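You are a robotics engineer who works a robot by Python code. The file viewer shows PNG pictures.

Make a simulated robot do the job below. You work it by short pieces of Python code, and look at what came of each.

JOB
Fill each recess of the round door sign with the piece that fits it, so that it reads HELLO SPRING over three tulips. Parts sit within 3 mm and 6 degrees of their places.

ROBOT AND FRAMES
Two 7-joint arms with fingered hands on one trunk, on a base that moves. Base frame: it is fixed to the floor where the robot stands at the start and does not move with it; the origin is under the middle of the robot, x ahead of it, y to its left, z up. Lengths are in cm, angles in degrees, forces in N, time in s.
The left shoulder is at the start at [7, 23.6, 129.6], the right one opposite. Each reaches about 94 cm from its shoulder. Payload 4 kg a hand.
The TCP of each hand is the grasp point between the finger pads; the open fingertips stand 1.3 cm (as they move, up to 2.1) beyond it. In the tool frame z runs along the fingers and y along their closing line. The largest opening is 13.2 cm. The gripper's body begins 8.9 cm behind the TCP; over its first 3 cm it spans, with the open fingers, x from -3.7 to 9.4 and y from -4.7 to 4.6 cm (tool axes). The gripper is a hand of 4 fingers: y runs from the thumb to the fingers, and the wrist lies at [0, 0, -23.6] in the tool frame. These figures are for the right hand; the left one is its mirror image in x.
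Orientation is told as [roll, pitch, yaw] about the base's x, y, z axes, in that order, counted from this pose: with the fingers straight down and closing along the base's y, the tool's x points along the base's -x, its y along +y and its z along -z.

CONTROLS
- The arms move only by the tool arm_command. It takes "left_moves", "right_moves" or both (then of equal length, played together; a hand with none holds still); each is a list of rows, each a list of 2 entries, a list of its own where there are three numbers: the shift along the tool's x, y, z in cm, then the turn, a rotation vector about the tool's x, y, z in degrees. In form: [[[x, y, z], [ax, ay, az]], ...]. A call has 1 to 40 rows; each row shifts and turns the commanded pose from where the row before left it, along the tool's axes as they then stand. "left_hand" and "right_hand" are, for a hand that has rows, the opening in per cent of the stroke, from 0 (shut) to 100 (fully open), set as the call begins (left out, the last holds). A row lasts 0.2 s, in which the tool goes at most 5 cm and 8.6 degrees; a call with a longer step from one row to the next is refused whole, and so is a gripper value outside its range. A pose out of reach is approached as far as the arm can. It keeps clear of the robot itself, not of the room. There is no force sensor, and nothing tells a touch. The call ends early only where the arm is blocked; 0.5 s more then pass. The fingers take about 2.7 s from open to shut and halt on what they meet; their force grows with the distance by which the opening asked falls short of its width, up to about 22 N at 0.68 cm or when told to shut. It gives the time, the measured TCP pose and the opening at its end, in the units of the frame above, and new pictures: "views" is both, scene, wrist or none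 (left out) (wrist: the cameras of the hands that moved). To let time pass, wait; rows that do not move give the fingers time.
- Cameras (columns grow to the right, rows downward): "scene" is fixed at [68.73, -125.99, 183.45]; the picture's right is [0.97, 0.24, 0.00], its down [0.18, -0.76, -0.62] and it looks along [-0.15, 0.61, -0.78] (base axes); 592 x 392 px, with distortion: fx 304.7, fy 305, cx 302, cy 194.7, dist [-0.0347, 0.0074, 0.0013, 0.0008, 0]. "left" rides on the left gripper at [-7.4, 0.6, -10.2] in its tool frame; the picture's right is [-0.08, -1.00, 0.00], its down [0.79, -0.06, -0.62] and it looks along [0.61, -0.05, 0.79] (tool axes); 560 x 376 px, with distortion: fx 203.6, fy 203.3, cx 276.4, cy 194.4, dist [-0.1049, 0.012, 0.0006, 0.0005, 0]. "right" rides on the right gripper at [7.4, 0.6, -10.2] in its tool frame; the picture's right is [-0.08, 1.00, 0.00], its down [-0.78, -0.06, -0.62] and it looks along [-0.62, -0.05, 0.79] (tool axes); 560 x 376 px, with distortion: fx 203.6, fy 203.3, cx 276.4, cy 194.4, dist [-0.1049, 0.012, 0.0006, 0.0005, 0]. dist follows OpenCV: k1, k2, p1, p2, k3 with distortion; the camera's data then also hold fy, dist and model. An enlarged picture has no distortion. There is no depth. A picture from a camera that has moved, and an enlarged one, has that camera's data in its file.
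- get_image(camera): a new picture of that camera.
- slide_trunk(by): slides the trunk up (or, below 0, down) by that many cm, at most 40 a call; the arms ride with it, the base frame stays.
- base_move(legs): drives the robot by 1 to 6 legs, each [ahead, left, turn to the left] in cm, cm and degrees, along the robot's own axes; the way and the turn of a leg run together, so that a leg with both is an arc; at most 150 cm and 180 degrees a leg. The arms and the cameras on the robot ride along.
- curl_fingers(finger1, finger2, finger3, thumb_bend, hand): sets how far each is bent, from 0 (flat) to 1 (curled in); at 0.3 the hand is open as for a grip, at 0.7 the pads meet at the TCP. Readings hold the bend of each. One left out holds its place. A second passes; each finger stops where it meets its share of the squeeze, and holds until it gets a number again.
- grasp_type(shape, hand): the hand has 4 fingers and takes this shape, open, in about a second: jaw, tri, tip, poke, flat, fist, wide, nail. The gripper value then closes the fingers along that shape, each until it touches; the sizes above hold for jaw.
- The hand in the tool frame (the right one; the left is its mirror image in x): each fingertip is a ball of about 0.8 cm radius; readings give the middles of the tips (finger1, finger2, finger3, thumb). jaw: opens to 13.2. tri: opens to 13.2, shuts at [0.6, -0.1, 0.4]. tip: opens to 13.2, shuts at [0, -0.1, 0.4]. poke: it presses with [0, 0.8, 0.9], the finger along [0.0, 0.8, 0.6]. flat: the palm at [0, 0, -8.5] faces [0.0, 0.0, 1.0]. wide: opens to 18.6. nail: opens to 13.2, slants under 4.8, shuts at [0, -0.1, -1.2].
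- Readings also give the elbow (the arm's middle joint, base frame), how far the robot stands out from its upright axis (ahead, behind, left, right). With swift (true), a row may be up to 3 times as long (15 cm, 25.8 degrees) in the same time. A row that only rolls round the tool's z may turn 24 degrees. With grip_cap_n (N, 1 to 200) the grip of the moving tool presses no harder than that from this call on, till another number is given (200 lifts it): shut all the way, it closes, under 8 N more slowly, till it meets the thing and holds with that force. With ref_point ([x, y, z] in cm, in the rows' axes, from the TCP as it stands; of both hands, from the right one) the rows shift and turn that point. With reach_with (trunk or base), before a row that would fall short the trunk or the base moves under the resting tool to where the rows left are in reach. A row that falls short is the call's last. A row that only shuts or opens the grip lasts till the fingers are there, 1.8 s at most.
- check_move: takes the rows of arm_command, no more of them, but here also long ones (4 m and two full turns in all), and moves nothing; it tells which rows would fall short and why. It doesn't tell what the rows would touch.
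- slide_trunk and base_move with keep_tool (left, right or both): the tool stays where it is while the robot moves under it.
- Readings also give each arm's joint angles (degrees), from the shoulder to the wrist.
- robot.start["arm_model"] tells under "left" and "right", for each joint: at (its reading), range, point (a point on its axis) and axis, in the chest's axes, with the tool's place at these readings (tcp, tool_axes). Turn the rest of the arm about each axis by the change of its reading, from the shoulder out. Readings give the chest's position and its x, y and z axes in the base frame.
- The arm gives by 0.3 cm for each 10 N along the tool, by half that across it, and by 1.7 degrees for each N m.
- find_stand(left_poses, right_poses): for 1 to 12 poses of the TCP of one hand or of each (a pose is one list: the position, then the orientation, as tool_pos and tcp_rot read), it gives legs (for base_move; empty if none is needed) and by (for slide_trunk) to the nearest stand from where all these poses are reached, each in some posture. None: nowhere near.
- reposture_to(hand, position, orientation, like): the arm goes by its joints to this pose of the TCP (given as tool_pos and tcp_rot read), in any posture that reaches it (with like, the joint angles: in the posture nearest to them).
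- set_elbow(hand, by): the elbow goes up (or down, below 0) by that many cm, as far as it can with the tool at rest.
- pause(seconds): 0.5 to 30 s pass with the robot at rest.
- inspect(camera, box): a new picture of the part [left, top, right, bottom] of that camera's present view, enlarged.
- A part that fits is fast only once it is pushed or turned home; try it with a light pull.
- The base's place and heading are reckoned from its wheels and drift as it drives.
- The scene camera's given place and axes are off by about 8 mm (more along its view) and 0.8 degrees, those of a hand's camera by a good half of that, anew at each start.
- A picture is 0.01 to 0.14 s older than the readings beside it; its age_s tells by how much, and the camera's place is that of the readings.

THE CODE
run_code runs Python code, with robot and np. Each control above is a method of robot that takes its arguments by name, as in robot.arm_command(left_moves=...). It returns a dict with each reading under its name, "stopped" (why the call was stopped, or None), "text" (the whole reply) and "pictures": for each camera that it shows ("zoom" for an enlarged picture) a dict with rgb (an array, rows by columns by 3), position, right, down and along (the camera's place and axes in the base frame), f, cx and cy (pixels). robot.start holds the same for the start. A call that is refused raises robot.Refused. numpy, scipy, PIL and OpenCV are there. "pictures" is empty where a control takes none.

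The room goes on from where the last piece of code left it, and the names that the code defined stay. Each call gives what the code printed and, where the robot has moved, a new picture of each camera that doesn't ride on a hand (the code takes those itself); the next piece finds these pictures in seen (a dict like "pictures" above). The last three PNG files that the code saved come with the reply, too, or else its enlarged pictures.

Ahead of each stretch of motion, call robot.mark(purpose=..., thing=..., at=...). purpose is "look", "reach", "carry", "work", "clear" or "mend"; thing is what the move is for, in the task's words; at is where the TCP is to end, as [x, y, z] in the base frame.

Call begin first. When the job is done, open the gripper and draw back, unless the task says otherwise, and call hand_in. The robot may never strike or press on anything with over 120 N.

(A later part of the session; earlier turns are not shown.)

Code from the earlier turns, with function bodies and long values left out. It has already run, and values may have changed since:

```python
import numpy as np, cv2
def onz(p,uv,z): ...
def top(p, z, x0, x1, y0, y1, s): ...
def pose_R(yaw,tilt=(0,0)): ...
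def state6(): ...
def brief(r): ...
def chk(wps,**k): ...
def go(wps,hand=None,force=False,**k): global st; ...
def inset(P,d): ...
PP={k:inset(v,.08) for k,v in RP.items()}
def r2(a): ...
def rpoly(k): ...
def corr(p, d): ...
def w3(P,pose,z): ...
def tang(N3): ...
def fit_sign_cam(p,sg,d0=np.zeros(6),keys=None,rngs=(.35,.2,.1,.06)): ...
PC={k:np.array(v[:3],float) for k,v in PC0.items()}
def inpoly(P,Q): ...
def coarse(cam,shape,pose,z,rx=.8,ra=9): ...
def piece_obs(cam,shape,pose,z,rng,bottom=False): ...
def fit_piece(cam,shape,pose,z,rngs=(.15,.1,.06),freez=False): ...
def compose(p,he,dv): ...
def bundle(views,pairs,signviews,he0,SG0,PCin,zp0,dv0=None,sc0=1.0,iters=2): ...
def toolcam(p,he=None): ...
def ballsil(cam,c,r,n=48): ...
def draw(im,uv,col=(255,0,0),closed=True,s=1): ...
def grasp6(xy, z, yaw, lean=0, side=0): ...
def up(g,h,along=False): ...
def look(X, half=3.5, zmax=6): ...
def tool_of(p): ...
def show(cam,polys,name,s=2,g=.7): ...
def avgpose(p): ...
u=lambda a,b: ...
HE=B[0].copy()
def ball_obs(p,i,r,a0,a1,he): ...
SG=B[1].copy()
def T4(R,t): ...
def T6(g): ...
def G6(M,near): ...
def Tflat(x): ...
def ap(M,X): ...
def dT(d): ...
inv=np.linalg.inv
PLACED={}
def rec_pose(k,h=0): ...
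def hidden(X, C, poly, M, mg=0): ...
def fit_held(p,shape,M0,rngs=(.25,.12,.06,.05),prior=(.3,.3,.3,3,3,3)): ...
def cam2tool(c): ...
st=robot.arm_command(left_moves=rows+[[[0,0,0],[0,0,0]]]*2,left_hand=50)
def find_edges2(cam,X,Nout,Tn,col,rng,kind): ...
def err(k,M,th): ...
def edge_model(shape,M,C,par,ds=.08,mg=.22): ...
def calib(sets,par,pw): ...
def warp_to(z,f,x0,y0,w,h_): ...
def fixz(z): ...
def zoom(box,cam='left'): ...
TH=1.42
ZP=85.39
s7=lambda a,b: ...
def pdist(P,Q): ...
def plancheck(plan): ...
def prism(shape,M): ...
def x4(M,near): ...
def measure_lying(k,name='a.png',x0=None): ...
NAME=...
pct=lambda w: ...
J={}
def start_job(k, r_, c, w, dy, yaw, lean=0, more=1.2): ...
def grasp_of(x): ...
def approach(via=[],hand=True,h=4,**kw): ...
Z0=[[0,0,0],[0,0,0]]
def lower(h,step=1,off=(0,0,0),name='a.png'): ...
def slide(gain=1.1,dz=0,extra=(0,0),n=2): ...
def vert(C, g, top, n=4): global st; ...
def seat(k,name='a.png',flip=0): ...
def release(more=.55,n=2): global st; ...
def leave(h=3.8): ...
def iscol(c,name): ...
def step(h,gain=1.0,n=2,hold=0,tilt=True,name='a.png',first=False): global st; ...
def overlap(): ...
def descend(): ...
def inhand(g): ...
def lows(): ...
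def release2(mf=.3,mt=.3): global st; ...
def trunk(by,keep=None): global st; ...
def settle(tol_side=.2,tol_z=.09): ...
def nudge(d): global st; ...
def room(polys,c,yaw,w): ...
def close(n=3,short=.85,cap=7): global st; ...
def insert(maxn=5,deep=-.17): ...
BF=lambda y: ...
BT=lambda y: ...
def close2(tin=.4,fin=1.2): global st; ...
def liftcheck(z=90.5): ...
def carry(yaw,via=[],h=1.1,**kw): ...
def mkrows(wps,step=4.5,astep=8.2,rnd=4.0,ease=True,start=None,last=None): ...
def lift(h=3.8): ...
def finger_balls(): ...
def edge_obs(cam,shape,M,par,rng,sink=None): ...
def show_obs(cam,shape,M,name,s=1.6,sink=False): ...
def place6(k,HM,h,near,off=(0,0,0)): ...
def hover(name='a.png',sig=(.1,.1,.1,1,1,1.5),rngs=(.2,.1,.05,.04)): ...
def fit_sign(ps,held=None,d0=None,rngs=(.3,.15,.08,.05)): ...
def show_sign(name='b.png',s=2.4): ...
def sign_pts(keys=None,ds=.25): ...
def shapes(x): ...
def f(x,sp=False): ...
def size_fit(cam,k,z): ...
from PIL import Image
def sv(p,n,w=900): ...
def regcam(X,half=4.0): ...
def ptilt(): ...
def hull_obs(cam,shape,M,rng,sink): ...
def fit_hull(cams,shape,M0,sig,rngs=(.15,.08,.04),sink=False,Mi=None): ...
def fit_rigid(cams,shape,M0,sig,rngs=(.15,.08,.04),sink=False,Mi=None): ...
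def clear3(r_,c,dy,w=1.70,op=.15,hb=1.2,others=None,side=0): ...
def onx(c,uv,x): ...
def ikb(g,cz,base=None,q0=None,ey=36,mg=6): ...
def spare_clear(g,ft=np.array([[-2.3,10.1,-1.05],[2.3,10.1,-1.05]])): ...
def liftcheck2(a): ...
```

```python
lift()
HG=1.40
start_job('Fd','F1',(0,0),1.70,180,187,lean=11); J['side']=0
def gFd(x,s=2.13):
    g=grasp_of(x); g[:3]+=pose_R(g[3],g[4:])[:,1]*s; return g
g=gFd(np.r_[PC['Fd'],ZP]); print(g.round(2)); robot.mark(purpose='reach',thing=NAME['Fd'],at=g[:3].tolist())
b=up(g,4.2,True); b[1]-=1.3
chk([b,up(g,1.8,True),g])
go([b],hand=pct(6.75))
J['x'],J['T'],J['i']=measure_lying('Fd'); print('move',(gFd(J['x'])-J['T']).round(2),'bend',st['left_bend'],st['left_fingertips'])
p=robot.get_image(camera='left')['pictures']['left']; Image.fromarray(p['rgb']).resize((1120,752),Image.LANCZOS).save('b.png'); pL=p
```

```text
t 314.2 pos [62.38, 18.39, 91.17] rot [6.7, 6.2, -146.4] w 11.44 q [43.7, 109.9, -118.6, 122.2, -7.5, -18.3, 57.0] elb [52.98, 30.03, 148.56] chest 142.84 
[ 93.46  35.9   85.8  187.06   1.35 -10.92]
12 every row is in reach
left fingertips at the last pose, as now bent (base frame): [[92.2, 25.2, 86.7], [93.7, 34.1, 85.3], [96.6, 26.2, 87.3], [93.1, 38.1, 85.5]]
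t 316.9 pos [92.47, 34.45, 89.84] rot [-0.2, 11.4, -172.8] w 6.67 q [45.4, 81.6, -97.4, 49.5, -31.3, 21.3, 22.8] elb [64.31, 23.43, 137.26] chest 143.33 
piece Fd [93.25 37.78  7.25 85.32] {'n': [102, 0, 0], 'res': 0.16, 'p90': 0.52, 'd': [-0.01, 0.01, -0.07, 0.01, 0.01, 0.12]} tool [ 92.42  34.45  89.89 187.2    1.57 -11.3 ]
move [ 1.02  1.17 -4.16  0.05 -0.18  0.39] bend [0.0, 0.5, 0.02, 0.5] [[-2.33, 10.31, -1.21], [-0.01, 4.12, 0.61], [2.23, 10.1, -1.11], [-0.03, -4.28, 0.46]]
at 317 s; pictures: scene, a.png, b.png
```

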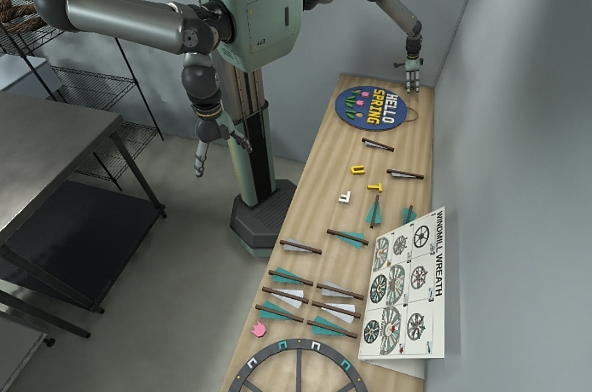

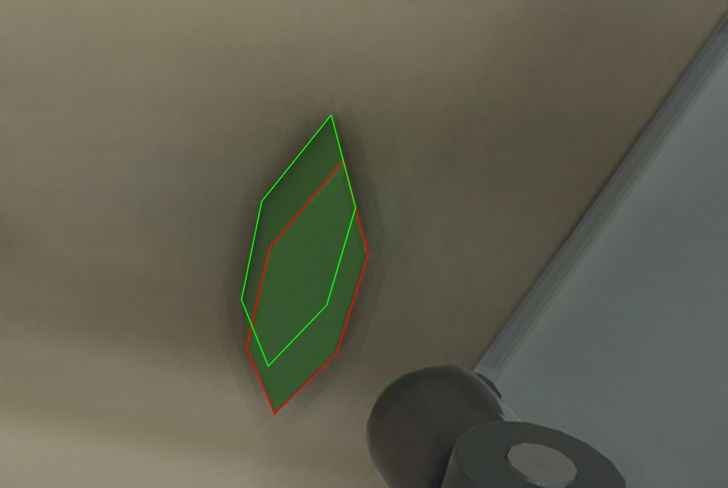

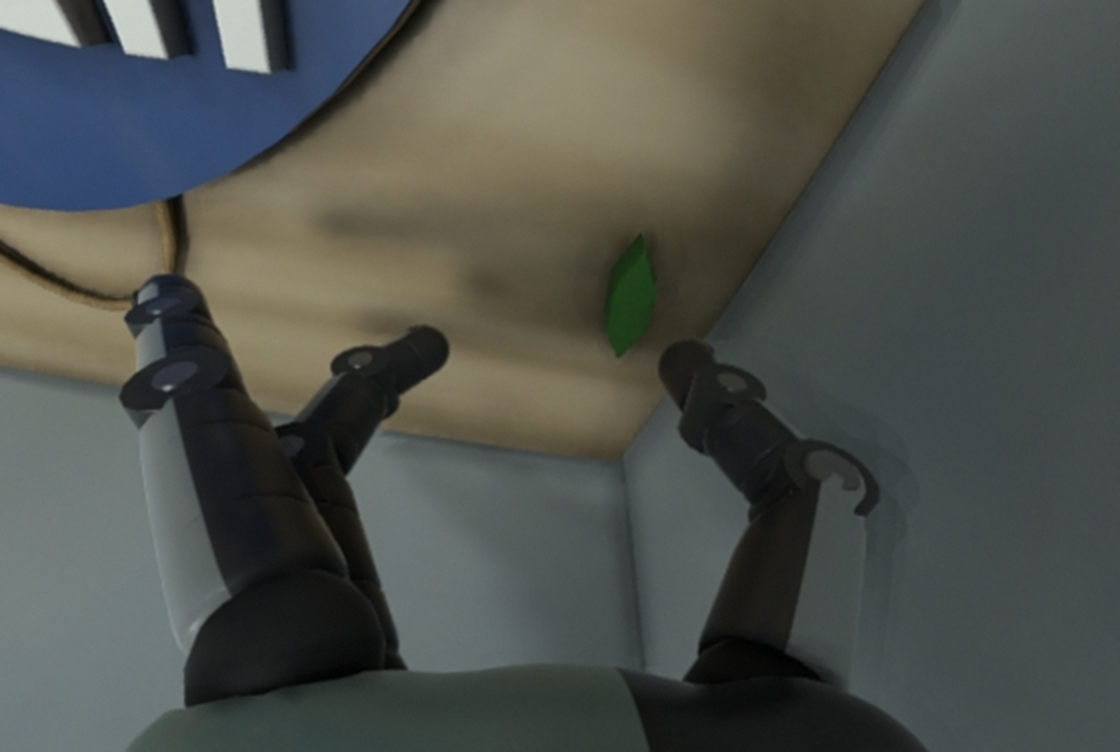

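```python
c=corr(pL,HE); ct=toolcam(pL)
for uv in [(918,5),(830,155),(712,328),(660,405),(622,457)]: print(onz(c,np.array(uv)/2-.25,83.97).round(2))
for nm,uv in [('th distal',(730,383)),('th mid',(833,468)),('th mid outer',(879,495))]:
    print(nm,[onx(ct,np.array(uv)/2-.25,x).round(2).tolist() for x in(-1.0,-1.3)])
g=gFd(J['x']); print(g.round(2),ap(T6(g),np.array([[0,-6.7,-4.5],[1.1,-6.6,-4.5],[3.7,-4.7,-9]])).round(2))
```

```text
[[81.5  42.76 83.97]]
[[86.03 42.79 83.97]]
[[94.28 42.36 83.97]]
[[100.3   42.2   83.97]]
[[106.24  41.89  83.97]]
th distal [[-1.0, -4.67, -1.63], [-1.3, -4.41, -2.05]]
th mid [[-1.0, -6.07, -4.59], [-1.3, -5.75, -4.86]]
th mid outer [[-1.0, -6.78, -5.33], [-1.3, -6.42, -5.57]]
[ 93.44  35.62  85.73 187.25   1.39 -10.91] [[91.74 42.16 90.15]
 [92.83 42.2  90.36]
 [94.75 40.53 95.27]]
at 317 s; pictures: none, as the robot has not moved
```

```python
p=look(np.r_[91,40.5,84.3],5); cam=corr(p,HE)
im=top(cam,83.97,84,100,34,46,50); im=(255*(im/255.)**.7).astype(np.uint8)
for y in range(35,46): cv2.line(im,(int((46-y)*50),0),(int((46-y)*50),25),(255,0,0),1); cv2.line(im,(int((46-y)*50),775),(int((46-y)*50),800),(255,0,0),1)
Image.fromarray(im).save('a.png')
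for x in(85,87,89,91,93):
    row=im[int((100-x)*50)-5:int((100-x)*50)+5].astype(float).mean(0); d=row[:,0]-row[:,2]; j=np.argmax(np.gradient(d)[100:260])+100; print(x,46-(j+.5)/50)
zs=zoom([600/2,420/2,680/2,500/2]); sv(zs,'b.png',700)
```

```text
85 42.79
87 42.73
89 42.63
91 42.55
93 42.43
at 317 s; pictures: a.png, b.png
```

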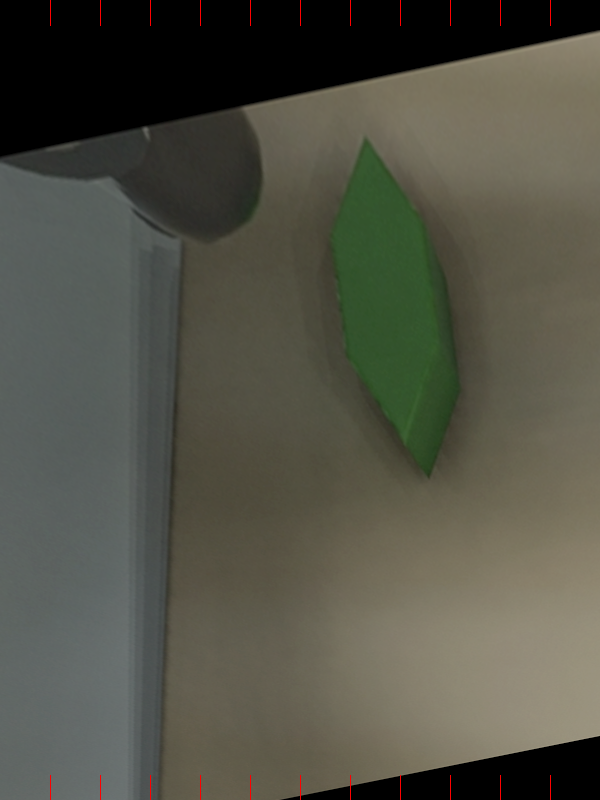

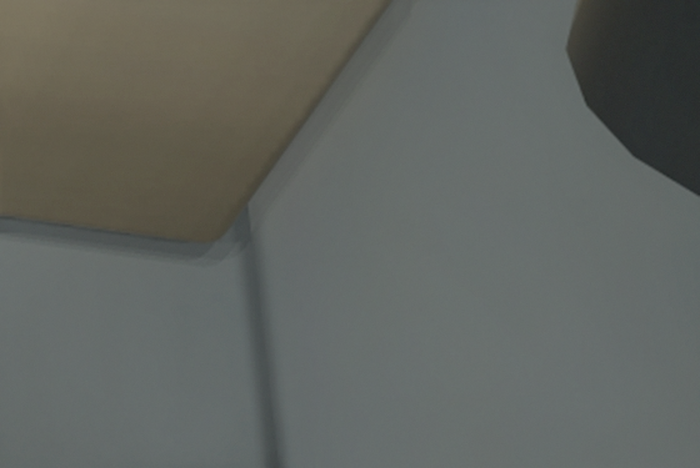

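```python
J['side']=1; J['x'][3]=85.36; J['x'][:2]-=np.array([.03,.02])
g=gFd(J['x'],2.15); a=up(g,1.8,True)
go([a,g],start=J['T'],step=2,rnd=1.0)
x0=J['x'].copy()
J['x'],J['T'],J['i']=measure_lying(J['k'],'b.png',J['x']); print('left to go',(gFd(J['x'],2.15)-J['T']).round(2))
print('leaf in tool',ap(inv(T6(J['T'])),np.r_[J['x'][:2],J['x'][3]][None]).round(2),'tips',ap(T6(J['T']),np.array(st['left_fingertips'])).round(2))
p=robot.get_image(camera='left')['pictures']['left']; Image.fromarray(p['rgb']).resize((1120,752),Image.LANCZOS).save('a.png')
```

```text
t 318.1 pos [93.53, 35.78, 85.74] rot [-0.8, 10.8, -172.8] w 6.67 q [40.0, 68.8, -99.5, 28.5, -27.4, 31.0, 23.6] elb [66.39, 18.94, 131.26] chest 143.33 
piece Fd [93.24 37.88  7.32 85.39] {'n': [121, 0, 0], 'res': 0.31, 'p90': 0.6, 'd': [0.02, -0.05, -0.0, -0.03, -0.07, 0.34]} tool [ 93.49  35.74  85.75 187.18   2.12 -10.55]
left to go [-0.05 -0.03  0.02  0.14  0.28 -0.23]
leaf in tool [[-0.05 -2.16  0.38]] tips [[92.3  25.18 86.36]
 [94.11 31.67 85.09]
 [96.74 25.95 87.12]
 [93.01 39.99 85.35]]
at 318 s; pictures: scene, b.png, a.png
```

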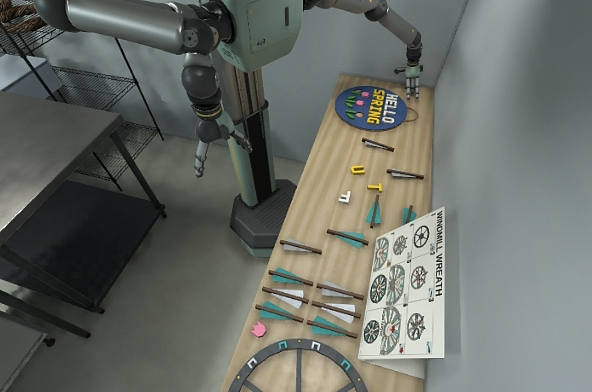

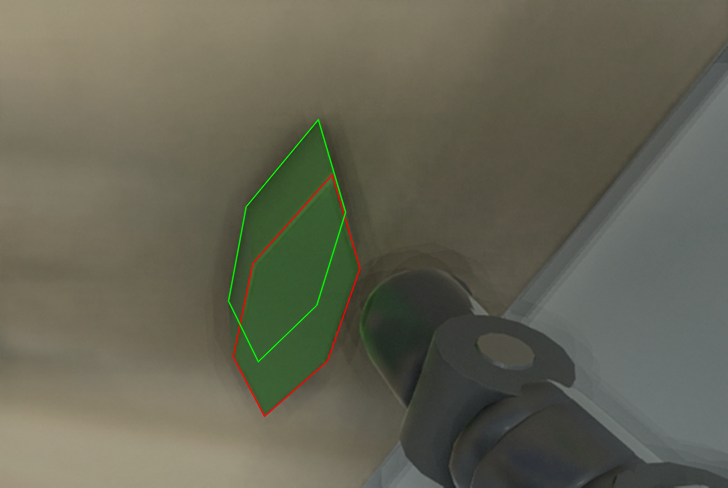

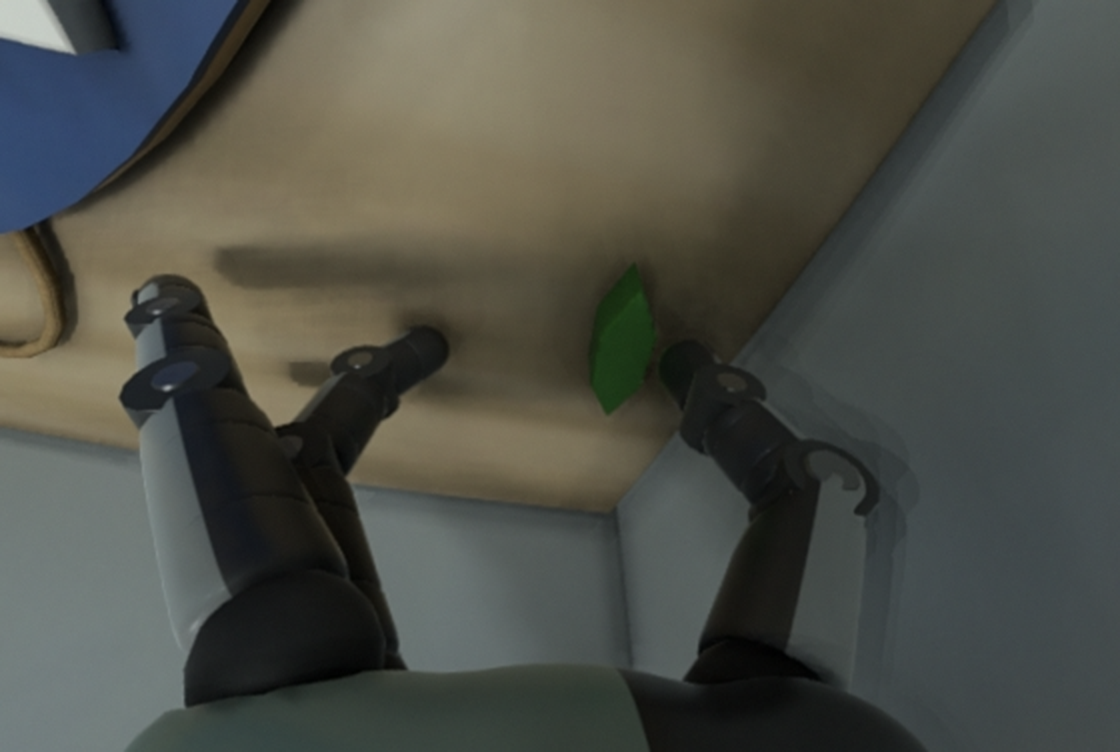

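```python
st=robot.curl_fingers(finger1=0,finger2=float(BF(1.55)),finger3=0,thumb_bend=float(BT(-2.4)),hand='left'); brief(st); print(st['left_fingertips'],st['left_bend'])
ty=pose_R(J['T'][3],J['T'][4:])[:,1]
xg=J['x'].copy(); xg[:2]+=ty[:2]*(np.array(st['left_fingertips'])[3,1]+1.82+2.16)
PC['Fd']=xg[:3].copy()
J['x'],J['T'],J['i']=measure_lying('Fd','b.png',xg)
print('leaf in tool',ap(inv(T6(J['T'])),np.r_[J['x'][:2],J['x'][3]][None]).round(2))
```

```text
t 319.4 pos [93.53, 35.78, 85.75] rot [-0.8, 10.8, -172.8] w 12.04 q [40.0, 68.9, -99.4, 28.6, -27.4, 30.9, 23.6] elb [66.19, 19.04, 131.25] chest 143.33 
[[-2.32, 10.49, -1.4], [-0.03, 3.19, 0.61], [2.23, 10.1, -1.11], [0.08, -2.64, 0.46]] [0.0, 0.55, 0.02, 0.6]
piece Fd [93.43 36.56  4.49 85.33] {'n': [141, 0, 0], 'res': 0.37, 'p90': 1.52, 'd': [0.0, 0.02, -0.06, 0.0, -0.11, 0.53]} tool [ 93.49  35.74  85.75 187.17   2.14 -10.57]
leaf in tool [[-0.04 -0.82  0.43]]
at 320 s; pictures: scene, b.png
```

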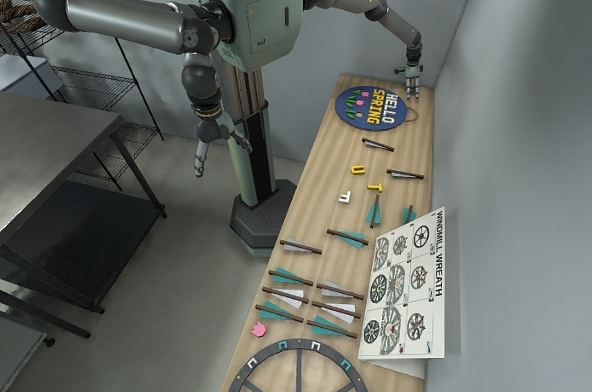

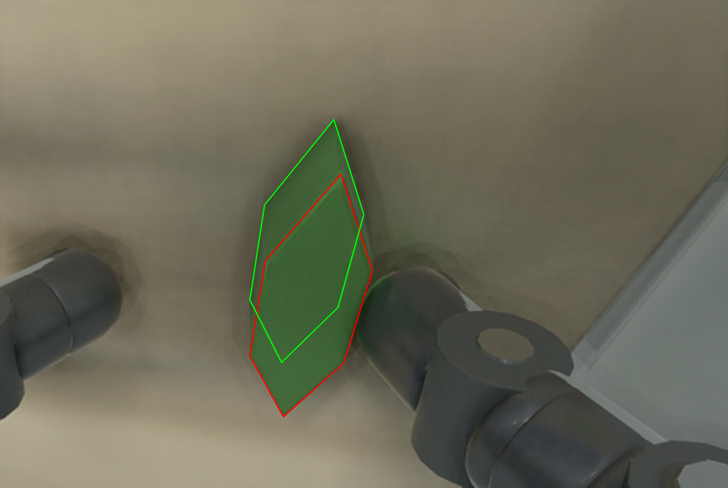

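```python
J['side']=-1.5; J['dy']=187.2-J['x'][2]; J['x'][3]=85.38; HG=1.43
g=gFd(J['x'],.42); print((g-J['T']).round(2))
go([g],start=J['T'])
J['x'],J['T'],J['i']=measure_lying('Fd','a.png',J['x'])
print('leaf in tool',ap(inv(T6(J['T'])),np.r_[J['x'][:2],J['x'][3]][None]).round(2),'tips',ap(T6(J['T']),np.array(st['left_fingertips'])).round(2),st['left_fingertips'])
```

```text
[-0.1   0.37  0.08  0.03 -2.25 -0.53]
t 321.0 pos [93.46, 36.15, 85.86] rot [1.2, 10.8, -172.5] w 11.73 q [39.6, 68.2, -104.2, 26.2, -21.7, 36.1, 28.7] elb [66.39, 18.62, 130.7] chest 143.38 
piece Fd [93.56 36.43  4.05 85.3 ] {'n': [109, 0, 0], 'res': 0.36, 'p90': 0.95, 'd': [0.0, -0.04, -0.09, 0.01, 0.09, -0.56]} tool [ 93.5   36.14  85.85 187.35   0.24 -10.87]
leaf in tool [[-0.01 -0.29  0.56]] tips [[92.3  25.44 87.  ]
 [93.78 34.47 85.3 ]
 [96.73 26.4  87.56]
 [93.29 38.5  85.4 ]] [[-2.32, 10.49, -1.4], [-0.04, 1.68, 0.59], [2.23, 10.1, -1.11], [0.01, -2.38, 0.41]]
at 321 s; pictures: scene, a.png
```

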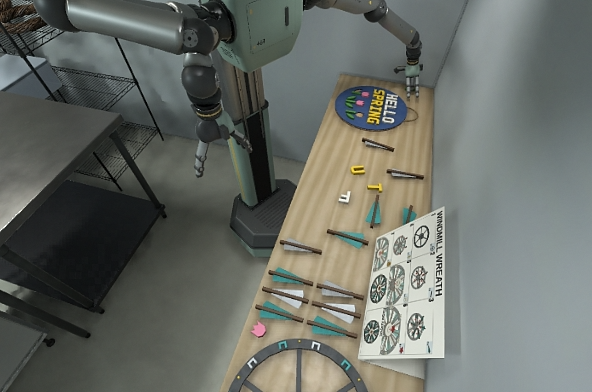

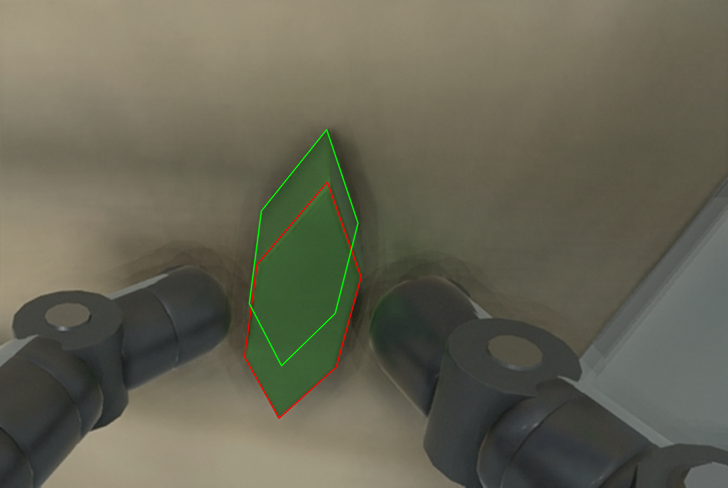

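```python
close2(.45,1.0)
robot.mark(purpose='carry',thing=NAME['Fd'],at=place6('F1',J['HM'],-.2,214)[:3].tolist())
a=state6(); a[2]=90.5; a[1]-=1.5; a[0]-=1.5
liftcheck2(a)
```

```text
t 322.4 pos [93.51, 36.09, 85.97] rot [1.2, 10.8, -172.5] w 10.98 q [39.8, 68.2, -104.3, 26.1, -21.8, 36.2, 28.6] elb [66.62, 18.74, 131.1] chest 143.38 
[[-0.01, 1.42, 0.62], [-0.04, -1.59, 0.42]]
in hand {'n': [86, 0, 0], 'res': 0.14, 'p90': 0.38, 'd': [0.19, -0.05, -0.04, -0.2, -1.08, 0.83]} ball middles over foot [1.4  1.59] gap 1.27 [0.0, 0.66, 0.02, 0.67]
t 323.7 pos [92.08, 34.68, 90.34] rot [1.2, 10.8, -172.5] w 10.84 q [48.2, 82.8, -101.3, 50.8, -30.3, 23.1, 23.9] elb [64.05, 23.63, 137.78] chest 143.38 
lifted {'n': [126, 0, 0], 'res': 0.15, 'p90': 0.38, 'd': [0.2, -0.01, -0.01, -0.02, 9.92, 1.68]}
tilt of piece about its u, v [-0.1  8.8] ball middles over foot [1.64 1.3 ]
at 324 s; pictures: scene, b.png
```

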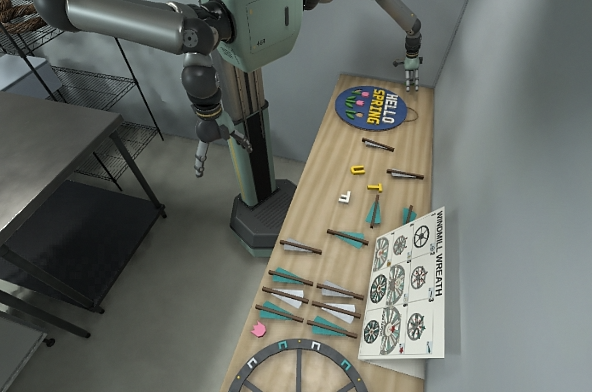

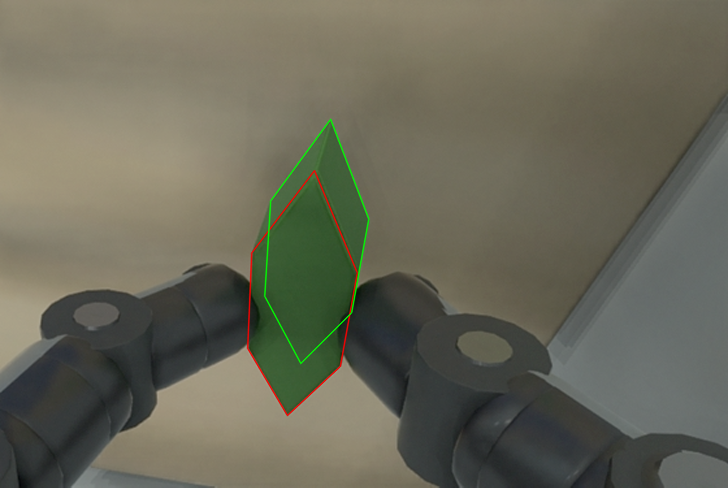

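```python
J['tilt']=(6,0)
print(place6('F1',J['HM'],1.3,214).round(2))
e=carry(214,h=1.3)
```

```text
[ 64.57  27.18  88.72 213.61   0.81 -19.56]
t 326.2 pos [64.4, 27.1, 88.79] rot [10.6, 16.6, -145.1] w 10.82 q [33.4, 102.6, -127.4, 108.5, 21.7, -15.7, 52.8] elb [56.19, 28.87, 146.71] chest 143.32 
 held {'n': [126, 0, 0], 'res': 0.17, 'p90': 0.57, 'd': [0.01, -0.03, 0.01, -0.07, 1.15, 0.08]} 
 sign {'n': [179, 598], 'res': [0.12, 0.12], 'd': [0.09, -0.13, -0.15, 0.03, 0.05, 0.13]}
 FOOT u,v,h [-0.22  -0.405  1.35 ] tilts,turn [ 5.74  1.17 -0.21] foot low/high [1.08 1.63] tips over sign [5.02 2.19 5.97 1.67]
at 326 s; pictures: scene, a.png
```

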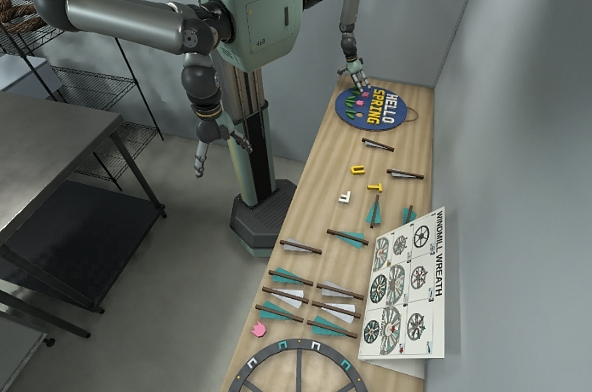

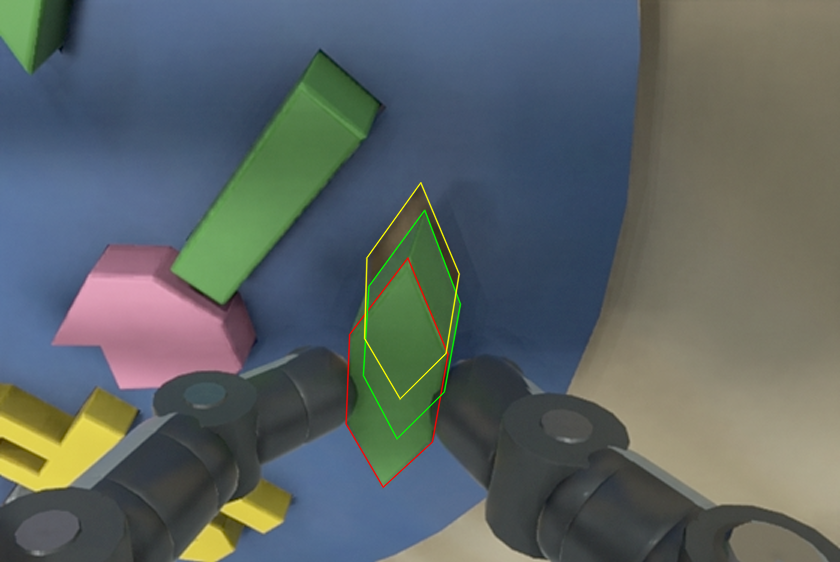

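```python
J['tilt']=(5.8,.8)
e=step(.46,gain=.78,first=True,hold=1)
```

```text
t 328.0 pos [64.71, 27.17, 87.65] rot [11.2, 16.6, -144.4] w 10.82 q [32.0, 99.1, -127.7, 105.6, 24.1, -16.1, 55.0] elb [57.37, 28.69, 145.41] chest 143.73 
 held {'n': [128, 0, 0], 'res': 0.55, 'p90': 1.83, 'd': [-0.01, -0.04, 0.01, 0.44, -1.48, -0.0]} 
 sign {'n': [159, 514], 'res': [0.12, 0.12], 'd': [0.01, -0.06, -0.17, 0.02, 0.07, 0.08]}
 FOOT u,v,h [ 0.053 -0.031  0.289] tilts,turn [ 6.42 -0.92  0.23] foot low/high [-0.02  0.6 ] tips over sign [4.05 1.13 5.01 0.58]
 cmd [ 0.352  0.032 -0.892  0.243 -0.206 -0.252] did [ 0.454  0.015 -1.071  0.561 -0.228 -0.537] worst overlap 0.006
at 328 s; pictures: scene, a.png
```

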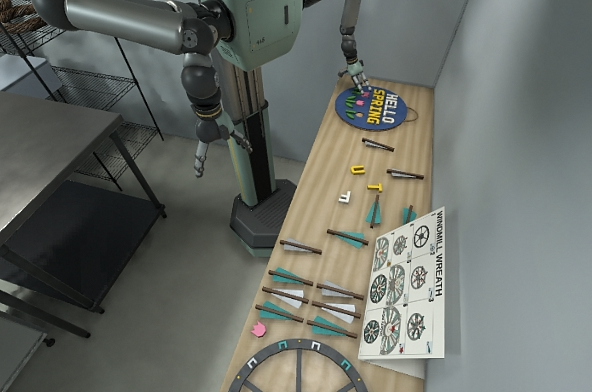

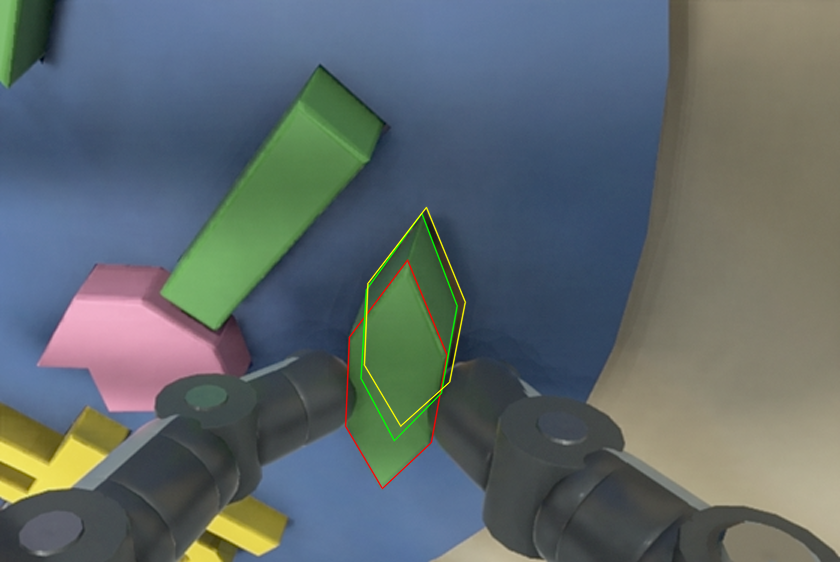

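```python
d=r2(rec_pose('F1')[2]-90)@np.array([-.04,.05])
e=nudge([d[0],d[1],-.2,-.2])
if overlap()<-.005 and lows()[0]<-.12: release2(.2,.3)
```

```text
t 328.7 pos [64.75, 27.24, 87.41] rot [11.2, 16.6, -144.4] w 10.82 q [31.9, 98.6, -127.9, 105.1, 24.4, -16.1, 55.3] elb [57.64, 28.63, 144.93] chest 143.73 
 held {'n': [127, 0, 0], 'res': 0.64, 'p90': 2.48, 'd': [-0.01, -0.02, 0.02, -0.33, -0.63, -0.03]} 
 sign {'n': [157, 531], 'res': [0.13, 0.13], 'd': [-0.01, -0.06, -0.09, 0.08, -0.02, 0.15]}
 FOOT u,v,h [ 0.01  -0.006  0.035] tilts,turn [ 6.07 -1.53  0.14] foot low/high [-0.26  0.33] tips over sign [3.78 0.86 4.74 0.45]
 cmd [ 0.021  0.061 -0.2   -0.2    0.     0.   ] did [ 0.014  0.072 -0.27  -0.018  0.003  0.024] worst overlap -0.047 [-0.26  0.33]
tips [[0.0, 1.52, 0.65], [0.02, -1.53, 0.32]] -> 1.93 -2.04
t 330.0 pos [64.76, 27.2, 87.56] rot [11.2, 16.6, -144.4] w 11.41 q [31.9, 98.7, -127.9, 105.2, 24.3, -16.1, 55.3] elb [57.44, 28.6, 145.38] chest 143.73 
[[-0.03, 1.92, 0.6], [-0.02, -2.07, 0.42]]
 seat F1 [-0.09   0.1   -0.242] [ 5.58 11.7   2.21] foot heights -0.52 0.03 {'n': [117, 0, 0], 'res': 0.29, 'p90': 0.58, 'd': [0.2, -0.03, -0.28, 5.58, 11.7, 2.21]} {'n': [163, 496], 'res': [0.13, 0.12], 'd': [0.11, 0.01, -0.18, 0.05, 0.07, 0.1]}
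NOT SEATED
at 330 s; pictures: scene, a.png
```

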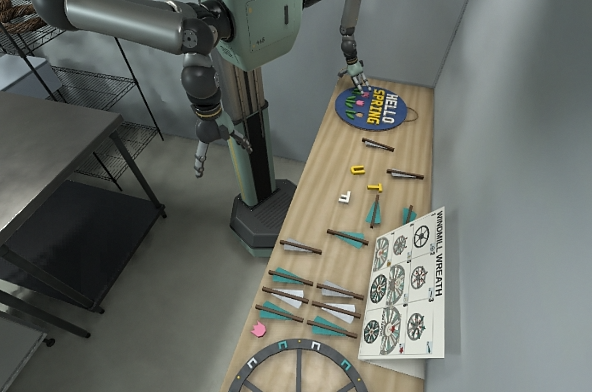

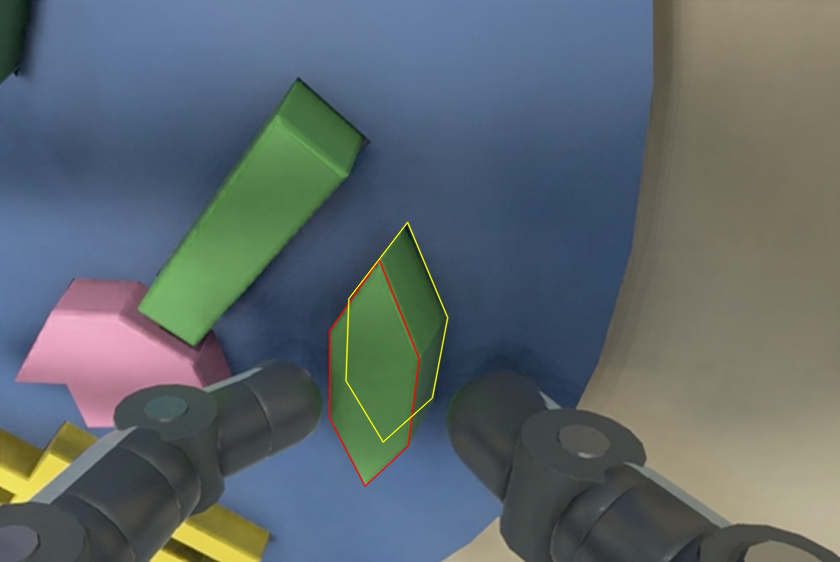

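```python
X=rec_pose('F1',-.4)[[0,1,3]]; PLACED['F1']=True; cam,i2=regcam(X,3.2); del PLACED['F1']
M,i1=fit_hull([cam],'leaf',J['seatM'],[.2,.2,.1,5,8,3],sink=True); print(err('F1',M,TH).round(2),i1)
TT=cam2tool(cam); Mt=inv(TT)@M
P=inset(PP['leaf'],-.023); print('foot over sign',(ap(M,np.c_[P,np.full(6,-TH)])[:,2]-SG[3]).round(2),'top',(ap(M,np.c_[P,np.zeros(6)])[:,2]-SG[3]).round(2))
def ball_gap(c,r,Mt,sh='leaf'):
    q=ap(inv(Mt),np.array([c],float))[0]; d=max(pdist(inset(PP[sh],-.023),q[None,:2])[0],0); return np.hypot(d,max(q[2],0))-r,q
for y in(-2.07,-1.8,-1.6,-1.4,-1.2): print(y,ball_gap([0,y,.4],.97,Mt),(ap(TT,np.array([[0,y,.4]]))[0,2]-SG[3]).round(2))
print('finger',ball_gap([0,1.92,.58],.8,Mt))
show(cam,prism('leaf',M)+[(w3(rpoly('F1'),SG,SG[3]),(255,255,0))],'a.png',1.7); sv(cam,'b.png',950)
```

```text
[-0.09  0.09 -0.24  6.08 11.29  2.1 ] {'n': [116, 0, 0], 'res': 0.27, 'p90': 0.47, 'd': [-0.01, -0.02, 0.0, 0.5, -0.42, -0.04]}
foot over sign [-0.55 -0.53 -0.29  0.06  0.04 -0.2 ] top [0.84 0.86 1.1  1.45 1.43 1.19]
-2.07 (np.float64(0.523120252382804), array([-2.34318724,  0.09097238, -0.32479683])) 1.29
-1.8 (np.float64(0.2726771597539468), array([-2.09274415,  0.08840223, -0.22394222])) 1.34
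-1.6 (np.float64(0.08716375780664443), array([-1.90723074,  0.08649841, -0.1492351 ])) 1.38
-1.4 (np.float64(-0.0983496441406575), array([-1.72171734,  0.0845946 , -0.07452799])) 1.41
-1.2 (np.float64(-0.2838630227055039), array([-1.53620394,  0.08269078,  0.00017913])) 1.45
finger (np.float64(0.3544489020847652), array([1.42420712, 0.08581152, 1.00155647]))
at 330 s; pictures: a.png, b.png
```

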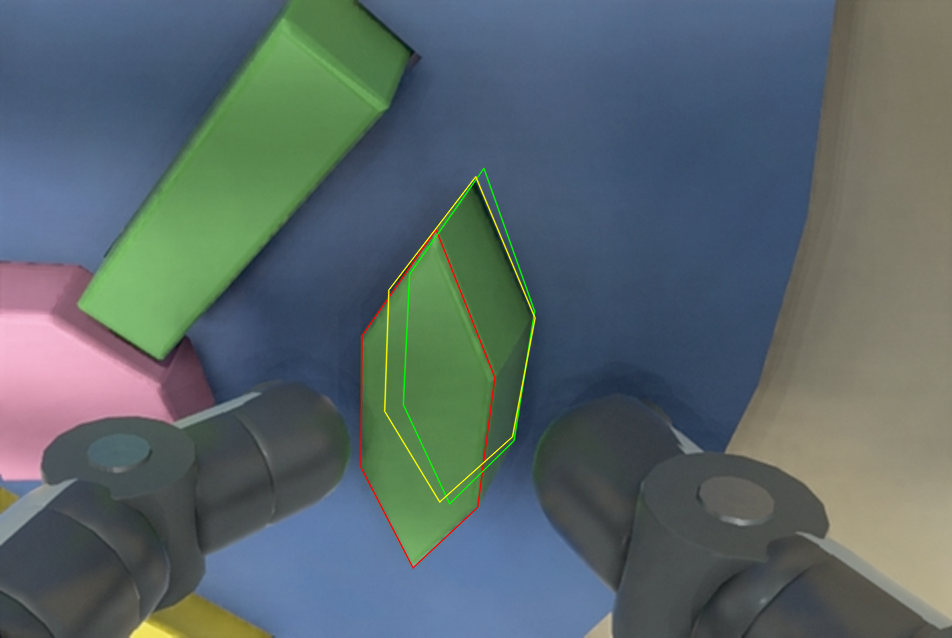

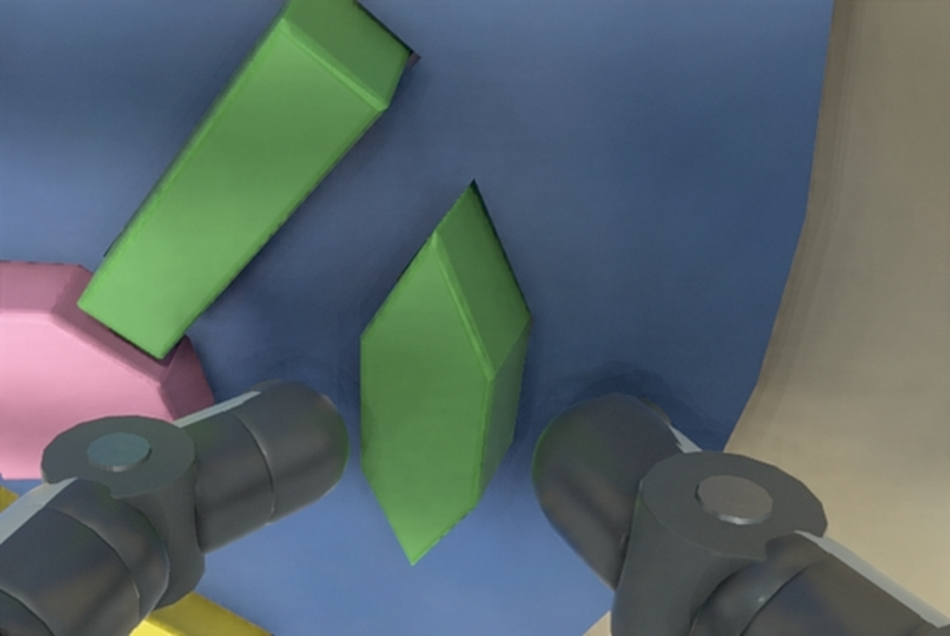

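```python
robot.mark(purpose='mend',thing=NAME['Fd'],at=state6()[:3].tolist())
st=robot.curl_fingers(thumb_bend=float(BT(-1.3)),hand='left'); brief(st); print(st['left_fingertips'],st['left_bend'])
PLACED['F1']=True; cam,i2=regcam(X,3.2); del PLACED['F1']
for M0 in(M,Tflat(rec_pose('F1',-.44))):
    M1,i1=fit_hull([cam],'leaf',M0,[.2,.2,.15,5,8,3],rngs=(.3,.15,.08,.04),sink=True); print(err('F1',M1,TH).round(2),i1,(ap(M1,np.c_[P,np.full(6,-TH)])[:,2]-SG[3]).round(2))
show(cam,[prism('leaf',Tflat(rec_pose('F1',-.44)))[0],(w3(rpoly('F1'),SG,SG[3]),(255,255,0))],'a.png',1.7)
```

```text
t 330.9 pos [64.71, 27.2, 87.58] rot [11.2, 16.9, -144.5] w 11.21 q [31.9, 98.8, -127.8, 105.3, 24.2, -16.2, 55.2] elb [57.59, 28.63, 145.35] chest 143.73 
[[-2.32, 10.49, -1.4], [-0.03, 1.92, 0.6], [2.23, 10.1, -1.11], [0.0, -1.87, 0.34]] [0.0, 0.63, 0.02, 0.65]
[-0.09  0.07 -0.23  5.92 11.07  2.01] {'n': [113, 0, 0], 'res': 0.29, 'p90': 0.55, 'd': [-0.0, -0.01, 0.01, -0.16, -0.23, -0.09]} [-0.53 -0.51 -0.27  0.07  0.05 -0.18]
[-0.08  0.09 -0.24  5.97 11.1   2.07] {'n': [113, 0, 0], 'res': 0.3, 'p90': 0.53, 'd': [0.19, -0.05, 0.17, 5.97, 11.1, 2.07]} [-0.54 -0.52 -0.28  0.06  0.04 -0.2 ]
at 331 s; pictures: scene, a.png
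```

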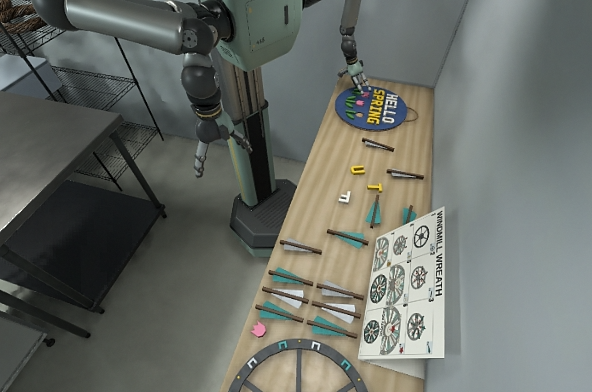

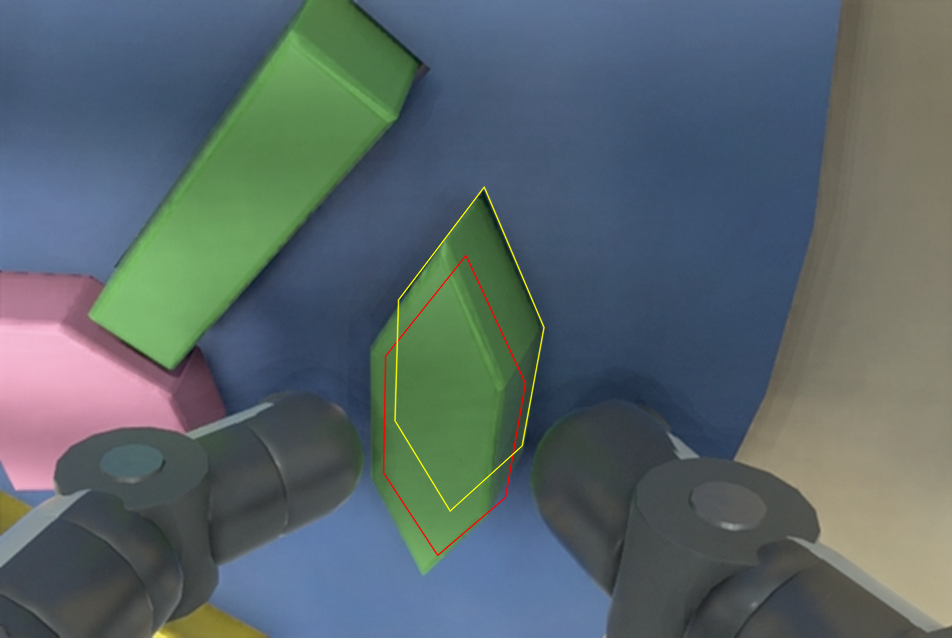

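```python
t0=state6(); g=t0.copy(); g[2]+=.2
st=robot.arm_command(left_moves=mkrows([g],start=t0,ease=False)[0]+[Z0]*2); brief(st); print(st['left_fingertips'],st['left_bend'])
def chkF1():
    global cam,M1
    PLACED['F1']=True; cam,i2=regcam(X,3.2); del PLACED['F1']; best=None
    for M0 in(M,Tflat(rec_pose('F1',-.44))):
        M_,i1=fit_hull([cam],'leaf',M0,[.2,.2,.15,5,8,3],rngs=(.3,.15,.08,.04),sink=True); print(err('F1',M_,TH).round(2),i1,(ap(M_,np.c_[P,np.full(6,-TH)])[:,2]-SG[3]).round(2))
        if best is None or i1['res']<best: best=i1['res']; M1=M_
    TT=cam2tool(cam); ft=np.array(st['left_fingertips']); print('gaps',ball_gap(ft[3],.97,inv(TT)@M1),ball_gap(ft[1],.8,inv(TT)@M1),'middles over sign',(ap(TT,ft)[[1,3],2]-SG[3]).round(2))
    show(cam,[prism('leaf',Tflat(rec_pose('F1',-.44)))[0],(w3(rpoly('F1'),SG,SG[3]),(255,255,0))],'a.png',1.7)
chkF1()
```

```text
t 331.6 pos [64.7, 27.14, 87.61] rot [11.2, 16.7, -144.5] w 11.21 q [31.9, 99.1, -127.7, 105.6, 24.2, -16.1, 55.0] elb [57.13, 28.49, 145.22] chest 143.73 
[[-2.32, 10.49, -1.4], [-0.03, 1.92, 0.6], [2.23, 10.1, -1.11], [-0.05, -1.85, 0.53]] [0.0, 0.63, 0.02, 0.66]
[-0.09  0.07 -0.22  5.63 11.14  2.06] {'n': [111, 0, 0], 'res': 0.26, 'p90': 0.46, 'd': [-0.0, -0.0, 0.02, -0.45, -0.14, -0.07]} [-0.51 -0.5  -0.27  0.06  0.05 -0.17]
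[-0.08  0.09 -0.24  5.68 11.14  2.11] {'n': [111, 0, 0], 'res': 0.26, 'p90': 0.45, 'd': [0.19, -0.04, 0.17, 5.68, 11.14, 2.11]} [-0.52 -0.51 -0.29  0.05  0.04 -0.19]
gaps (np.float64(0.29076711441067715), array([-2.1108341 ,  0.02180945, -0.19184001])) (np.float64(0.47865330054274535), array([1.41392128, 0.0092816 , 1.14761605])) middles over sign [2.01 1.38]
at 332 s; pictures: scene, a.png
```

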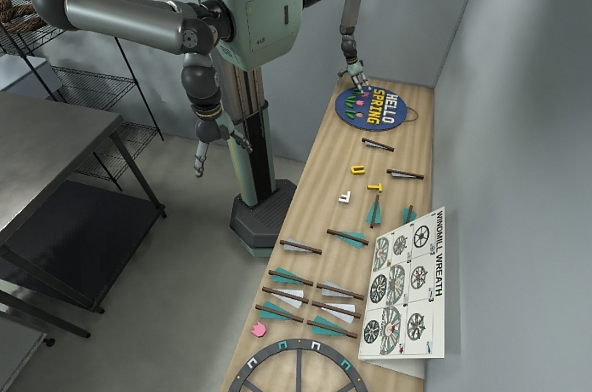

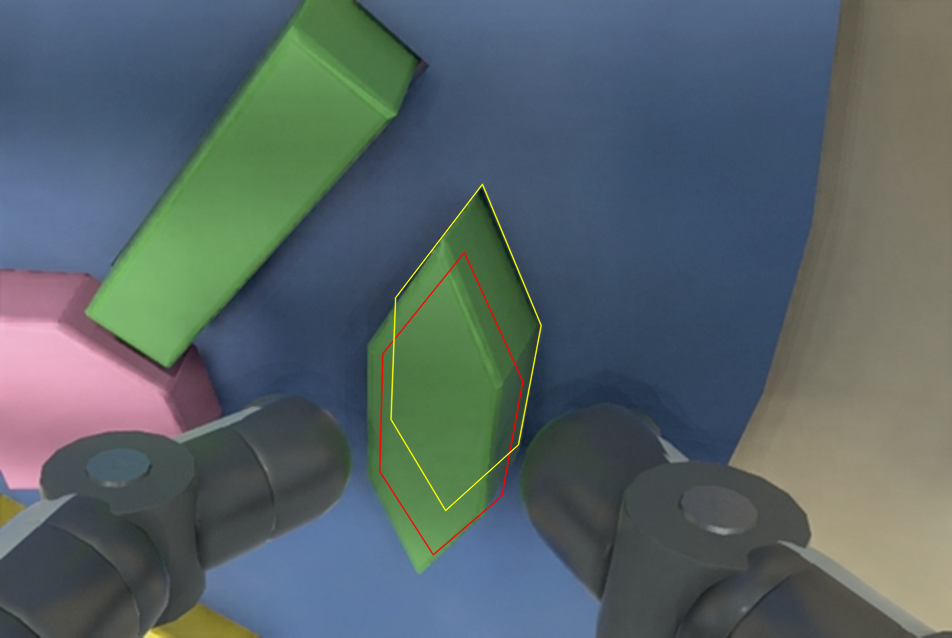

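```python
st=robot.curl_fingers(thumb_bend=float(BT(-1.33)),hand='left'); brief(st); print(st['left_fingertips'],st['left_bend'],BT(-1.33)); print(st['text'][:400])
chkF1()
```

```text
t 332.5 pos [64.69, 27.16, 87.6] rot [11.2, 16.7, -144.5] w 10.72 q [31.9, 99.0, -127.7, 105.5, 24.2, -16.1, 55.0] elb [57.13, 28.49, 145.22] chest 143.73 
[[-2.32, 10.49, -1.4], [-0.03, 1.92, 0.6], [2.23, 10.1, -1.11], [0.02, -1.38, 0.47]] [0.0, 0.63, 0.02, 0.68] 0.6803875968992248
time_s: 332.5
left_tool_pos: [64.69, 27.16, 87.6]
left_tcp_rot: [11.2, 16.7, -144.5]
left_width: 10.72
left_shape: fingers
left_bend: [0.0, 0.63, 0.02, 0.68]
left_fingertips: [[-2.32, 10.49, -1.4], [-0.03, 1.92, 0.6], [2.23, 10.1, -1.11], [0.02, -1.38, 0.47]]
left_joint angles: [31.9, 99.0, -127.7, 105.5, 24.2, -16.1, 55.0]
left_elbow: [57.13, 28.49, 145.22]
right_tool_pos: [34.61, -74.12, 124.33]
[-0.02  0.09 -0.38  0.34  9.86  0.76] {'n': [81, 0, 0], 'res': 0.13, 'p90': 0.47, 'd': [0.06, 0.13, -0.13, -5.61, -1.41, -1.82]} [-0.4  -0.53 -0.52 -0.36 -0.23 -0.24]
[-0.    0.12 -0.41  0.45  9.29  0.82] {'n': [80, 0, 0], 'res': 0.12, 'p90': 0.44, 'd': [0.23, 0.12, 0.01, 0.45, 9.29, 0.82]} [-0.43 -0.55 -0.53 -0.38 -0.26 -0.28]
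gaps (np.float64(0.00326330023498711), array([-1.78908631, -0.15037917,  0.25589873])) (np.float64(0.548996637154074), array([ 1.36042691, -0.2156026 ,  1.24872923])) middles over sign [2.01 1.53]
at 333 s; pictures: scene, a.png
```

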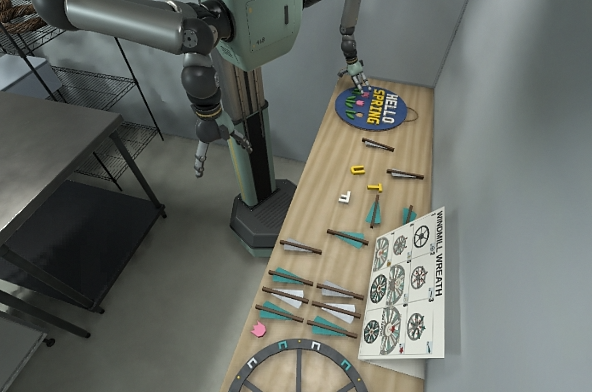

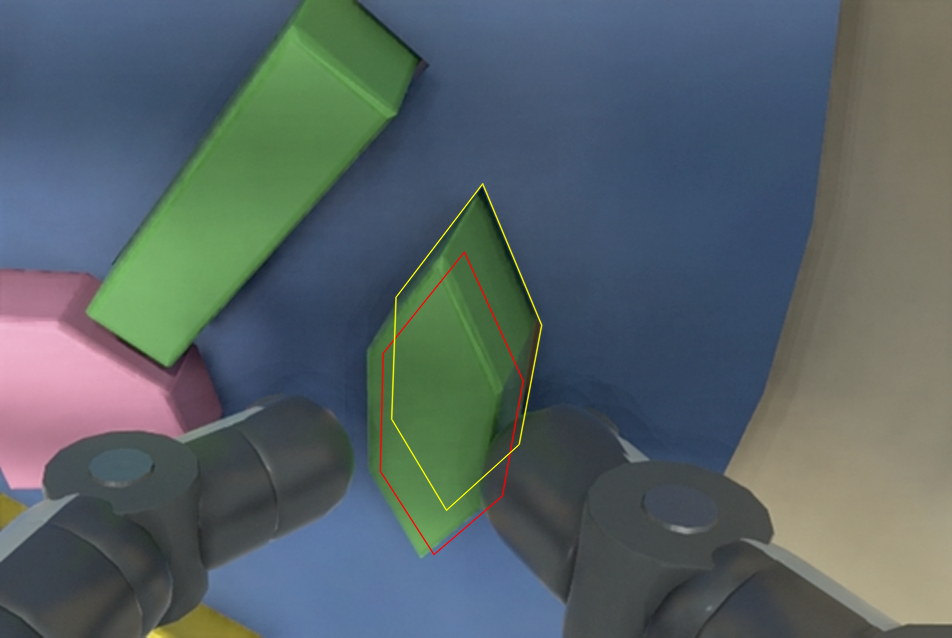

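```python
robot.mark(purpose='clear',thing=NAME['Fd'],at=(state6()[:3]+[0,0,3.5]).tolist())
st=robot.curl_fingers(thumb_bend=float(BT(-2.15)),hand='left'); brief(st); print(st['left_fingertips'],st['left_bend'])
M=M1.copy(); chkF1()
```

```text
t 333.6 pos [64.69, 27.16, 87.61] rot [11.2, 16.7, -144.5] w 11.41 q [31.9, 99.0, -127.7, 105.5, 24.2, -16.1, 55.0] elb [57.13, 28.49, 145.22] chest 143.73 
[[-2.32, 10.49, -1.4], [-0.03, 1.92, 0.6], [2.23, 10.1, -1.11], [-0.03, -2.07, 0.4]] [0.0, 0.63, 0.02, 0.64]
[ 0.03  0.05 -0.5   1.07 -0.88  0.02] {'n': [89, 0, 0], 'res': 0.25, 'p90': 1.07, 'd': [-0.21, -0.09, -0.1, 0.62, -10.18, -0.7]} [-0.55 -0.5  -0.46 -0.44 -0.49 -0.53]
[ 0.03  0.02 -0.47  0.92 -1.11 -0.08] {'n': [89, 0, 0], 'res': 0.28, 'p90': 1.05, 'd': [-0.0, -0.0, -0.03, 0.92, -1.11, -0.08]} [-0.52 -0.47 -0.44 -0.43 -0.47 -0.51]
gaps (np.float64(0.47682942918698346), array([-2.17881492, -0.13546797,  0.57248958])) (np.float64(0.6120552525213192), array([ 1.78642903, -0.08807203,  1.05694189])) middles over sign [2.01 1.46]
at 334 s; pictures: scene, a.png
```

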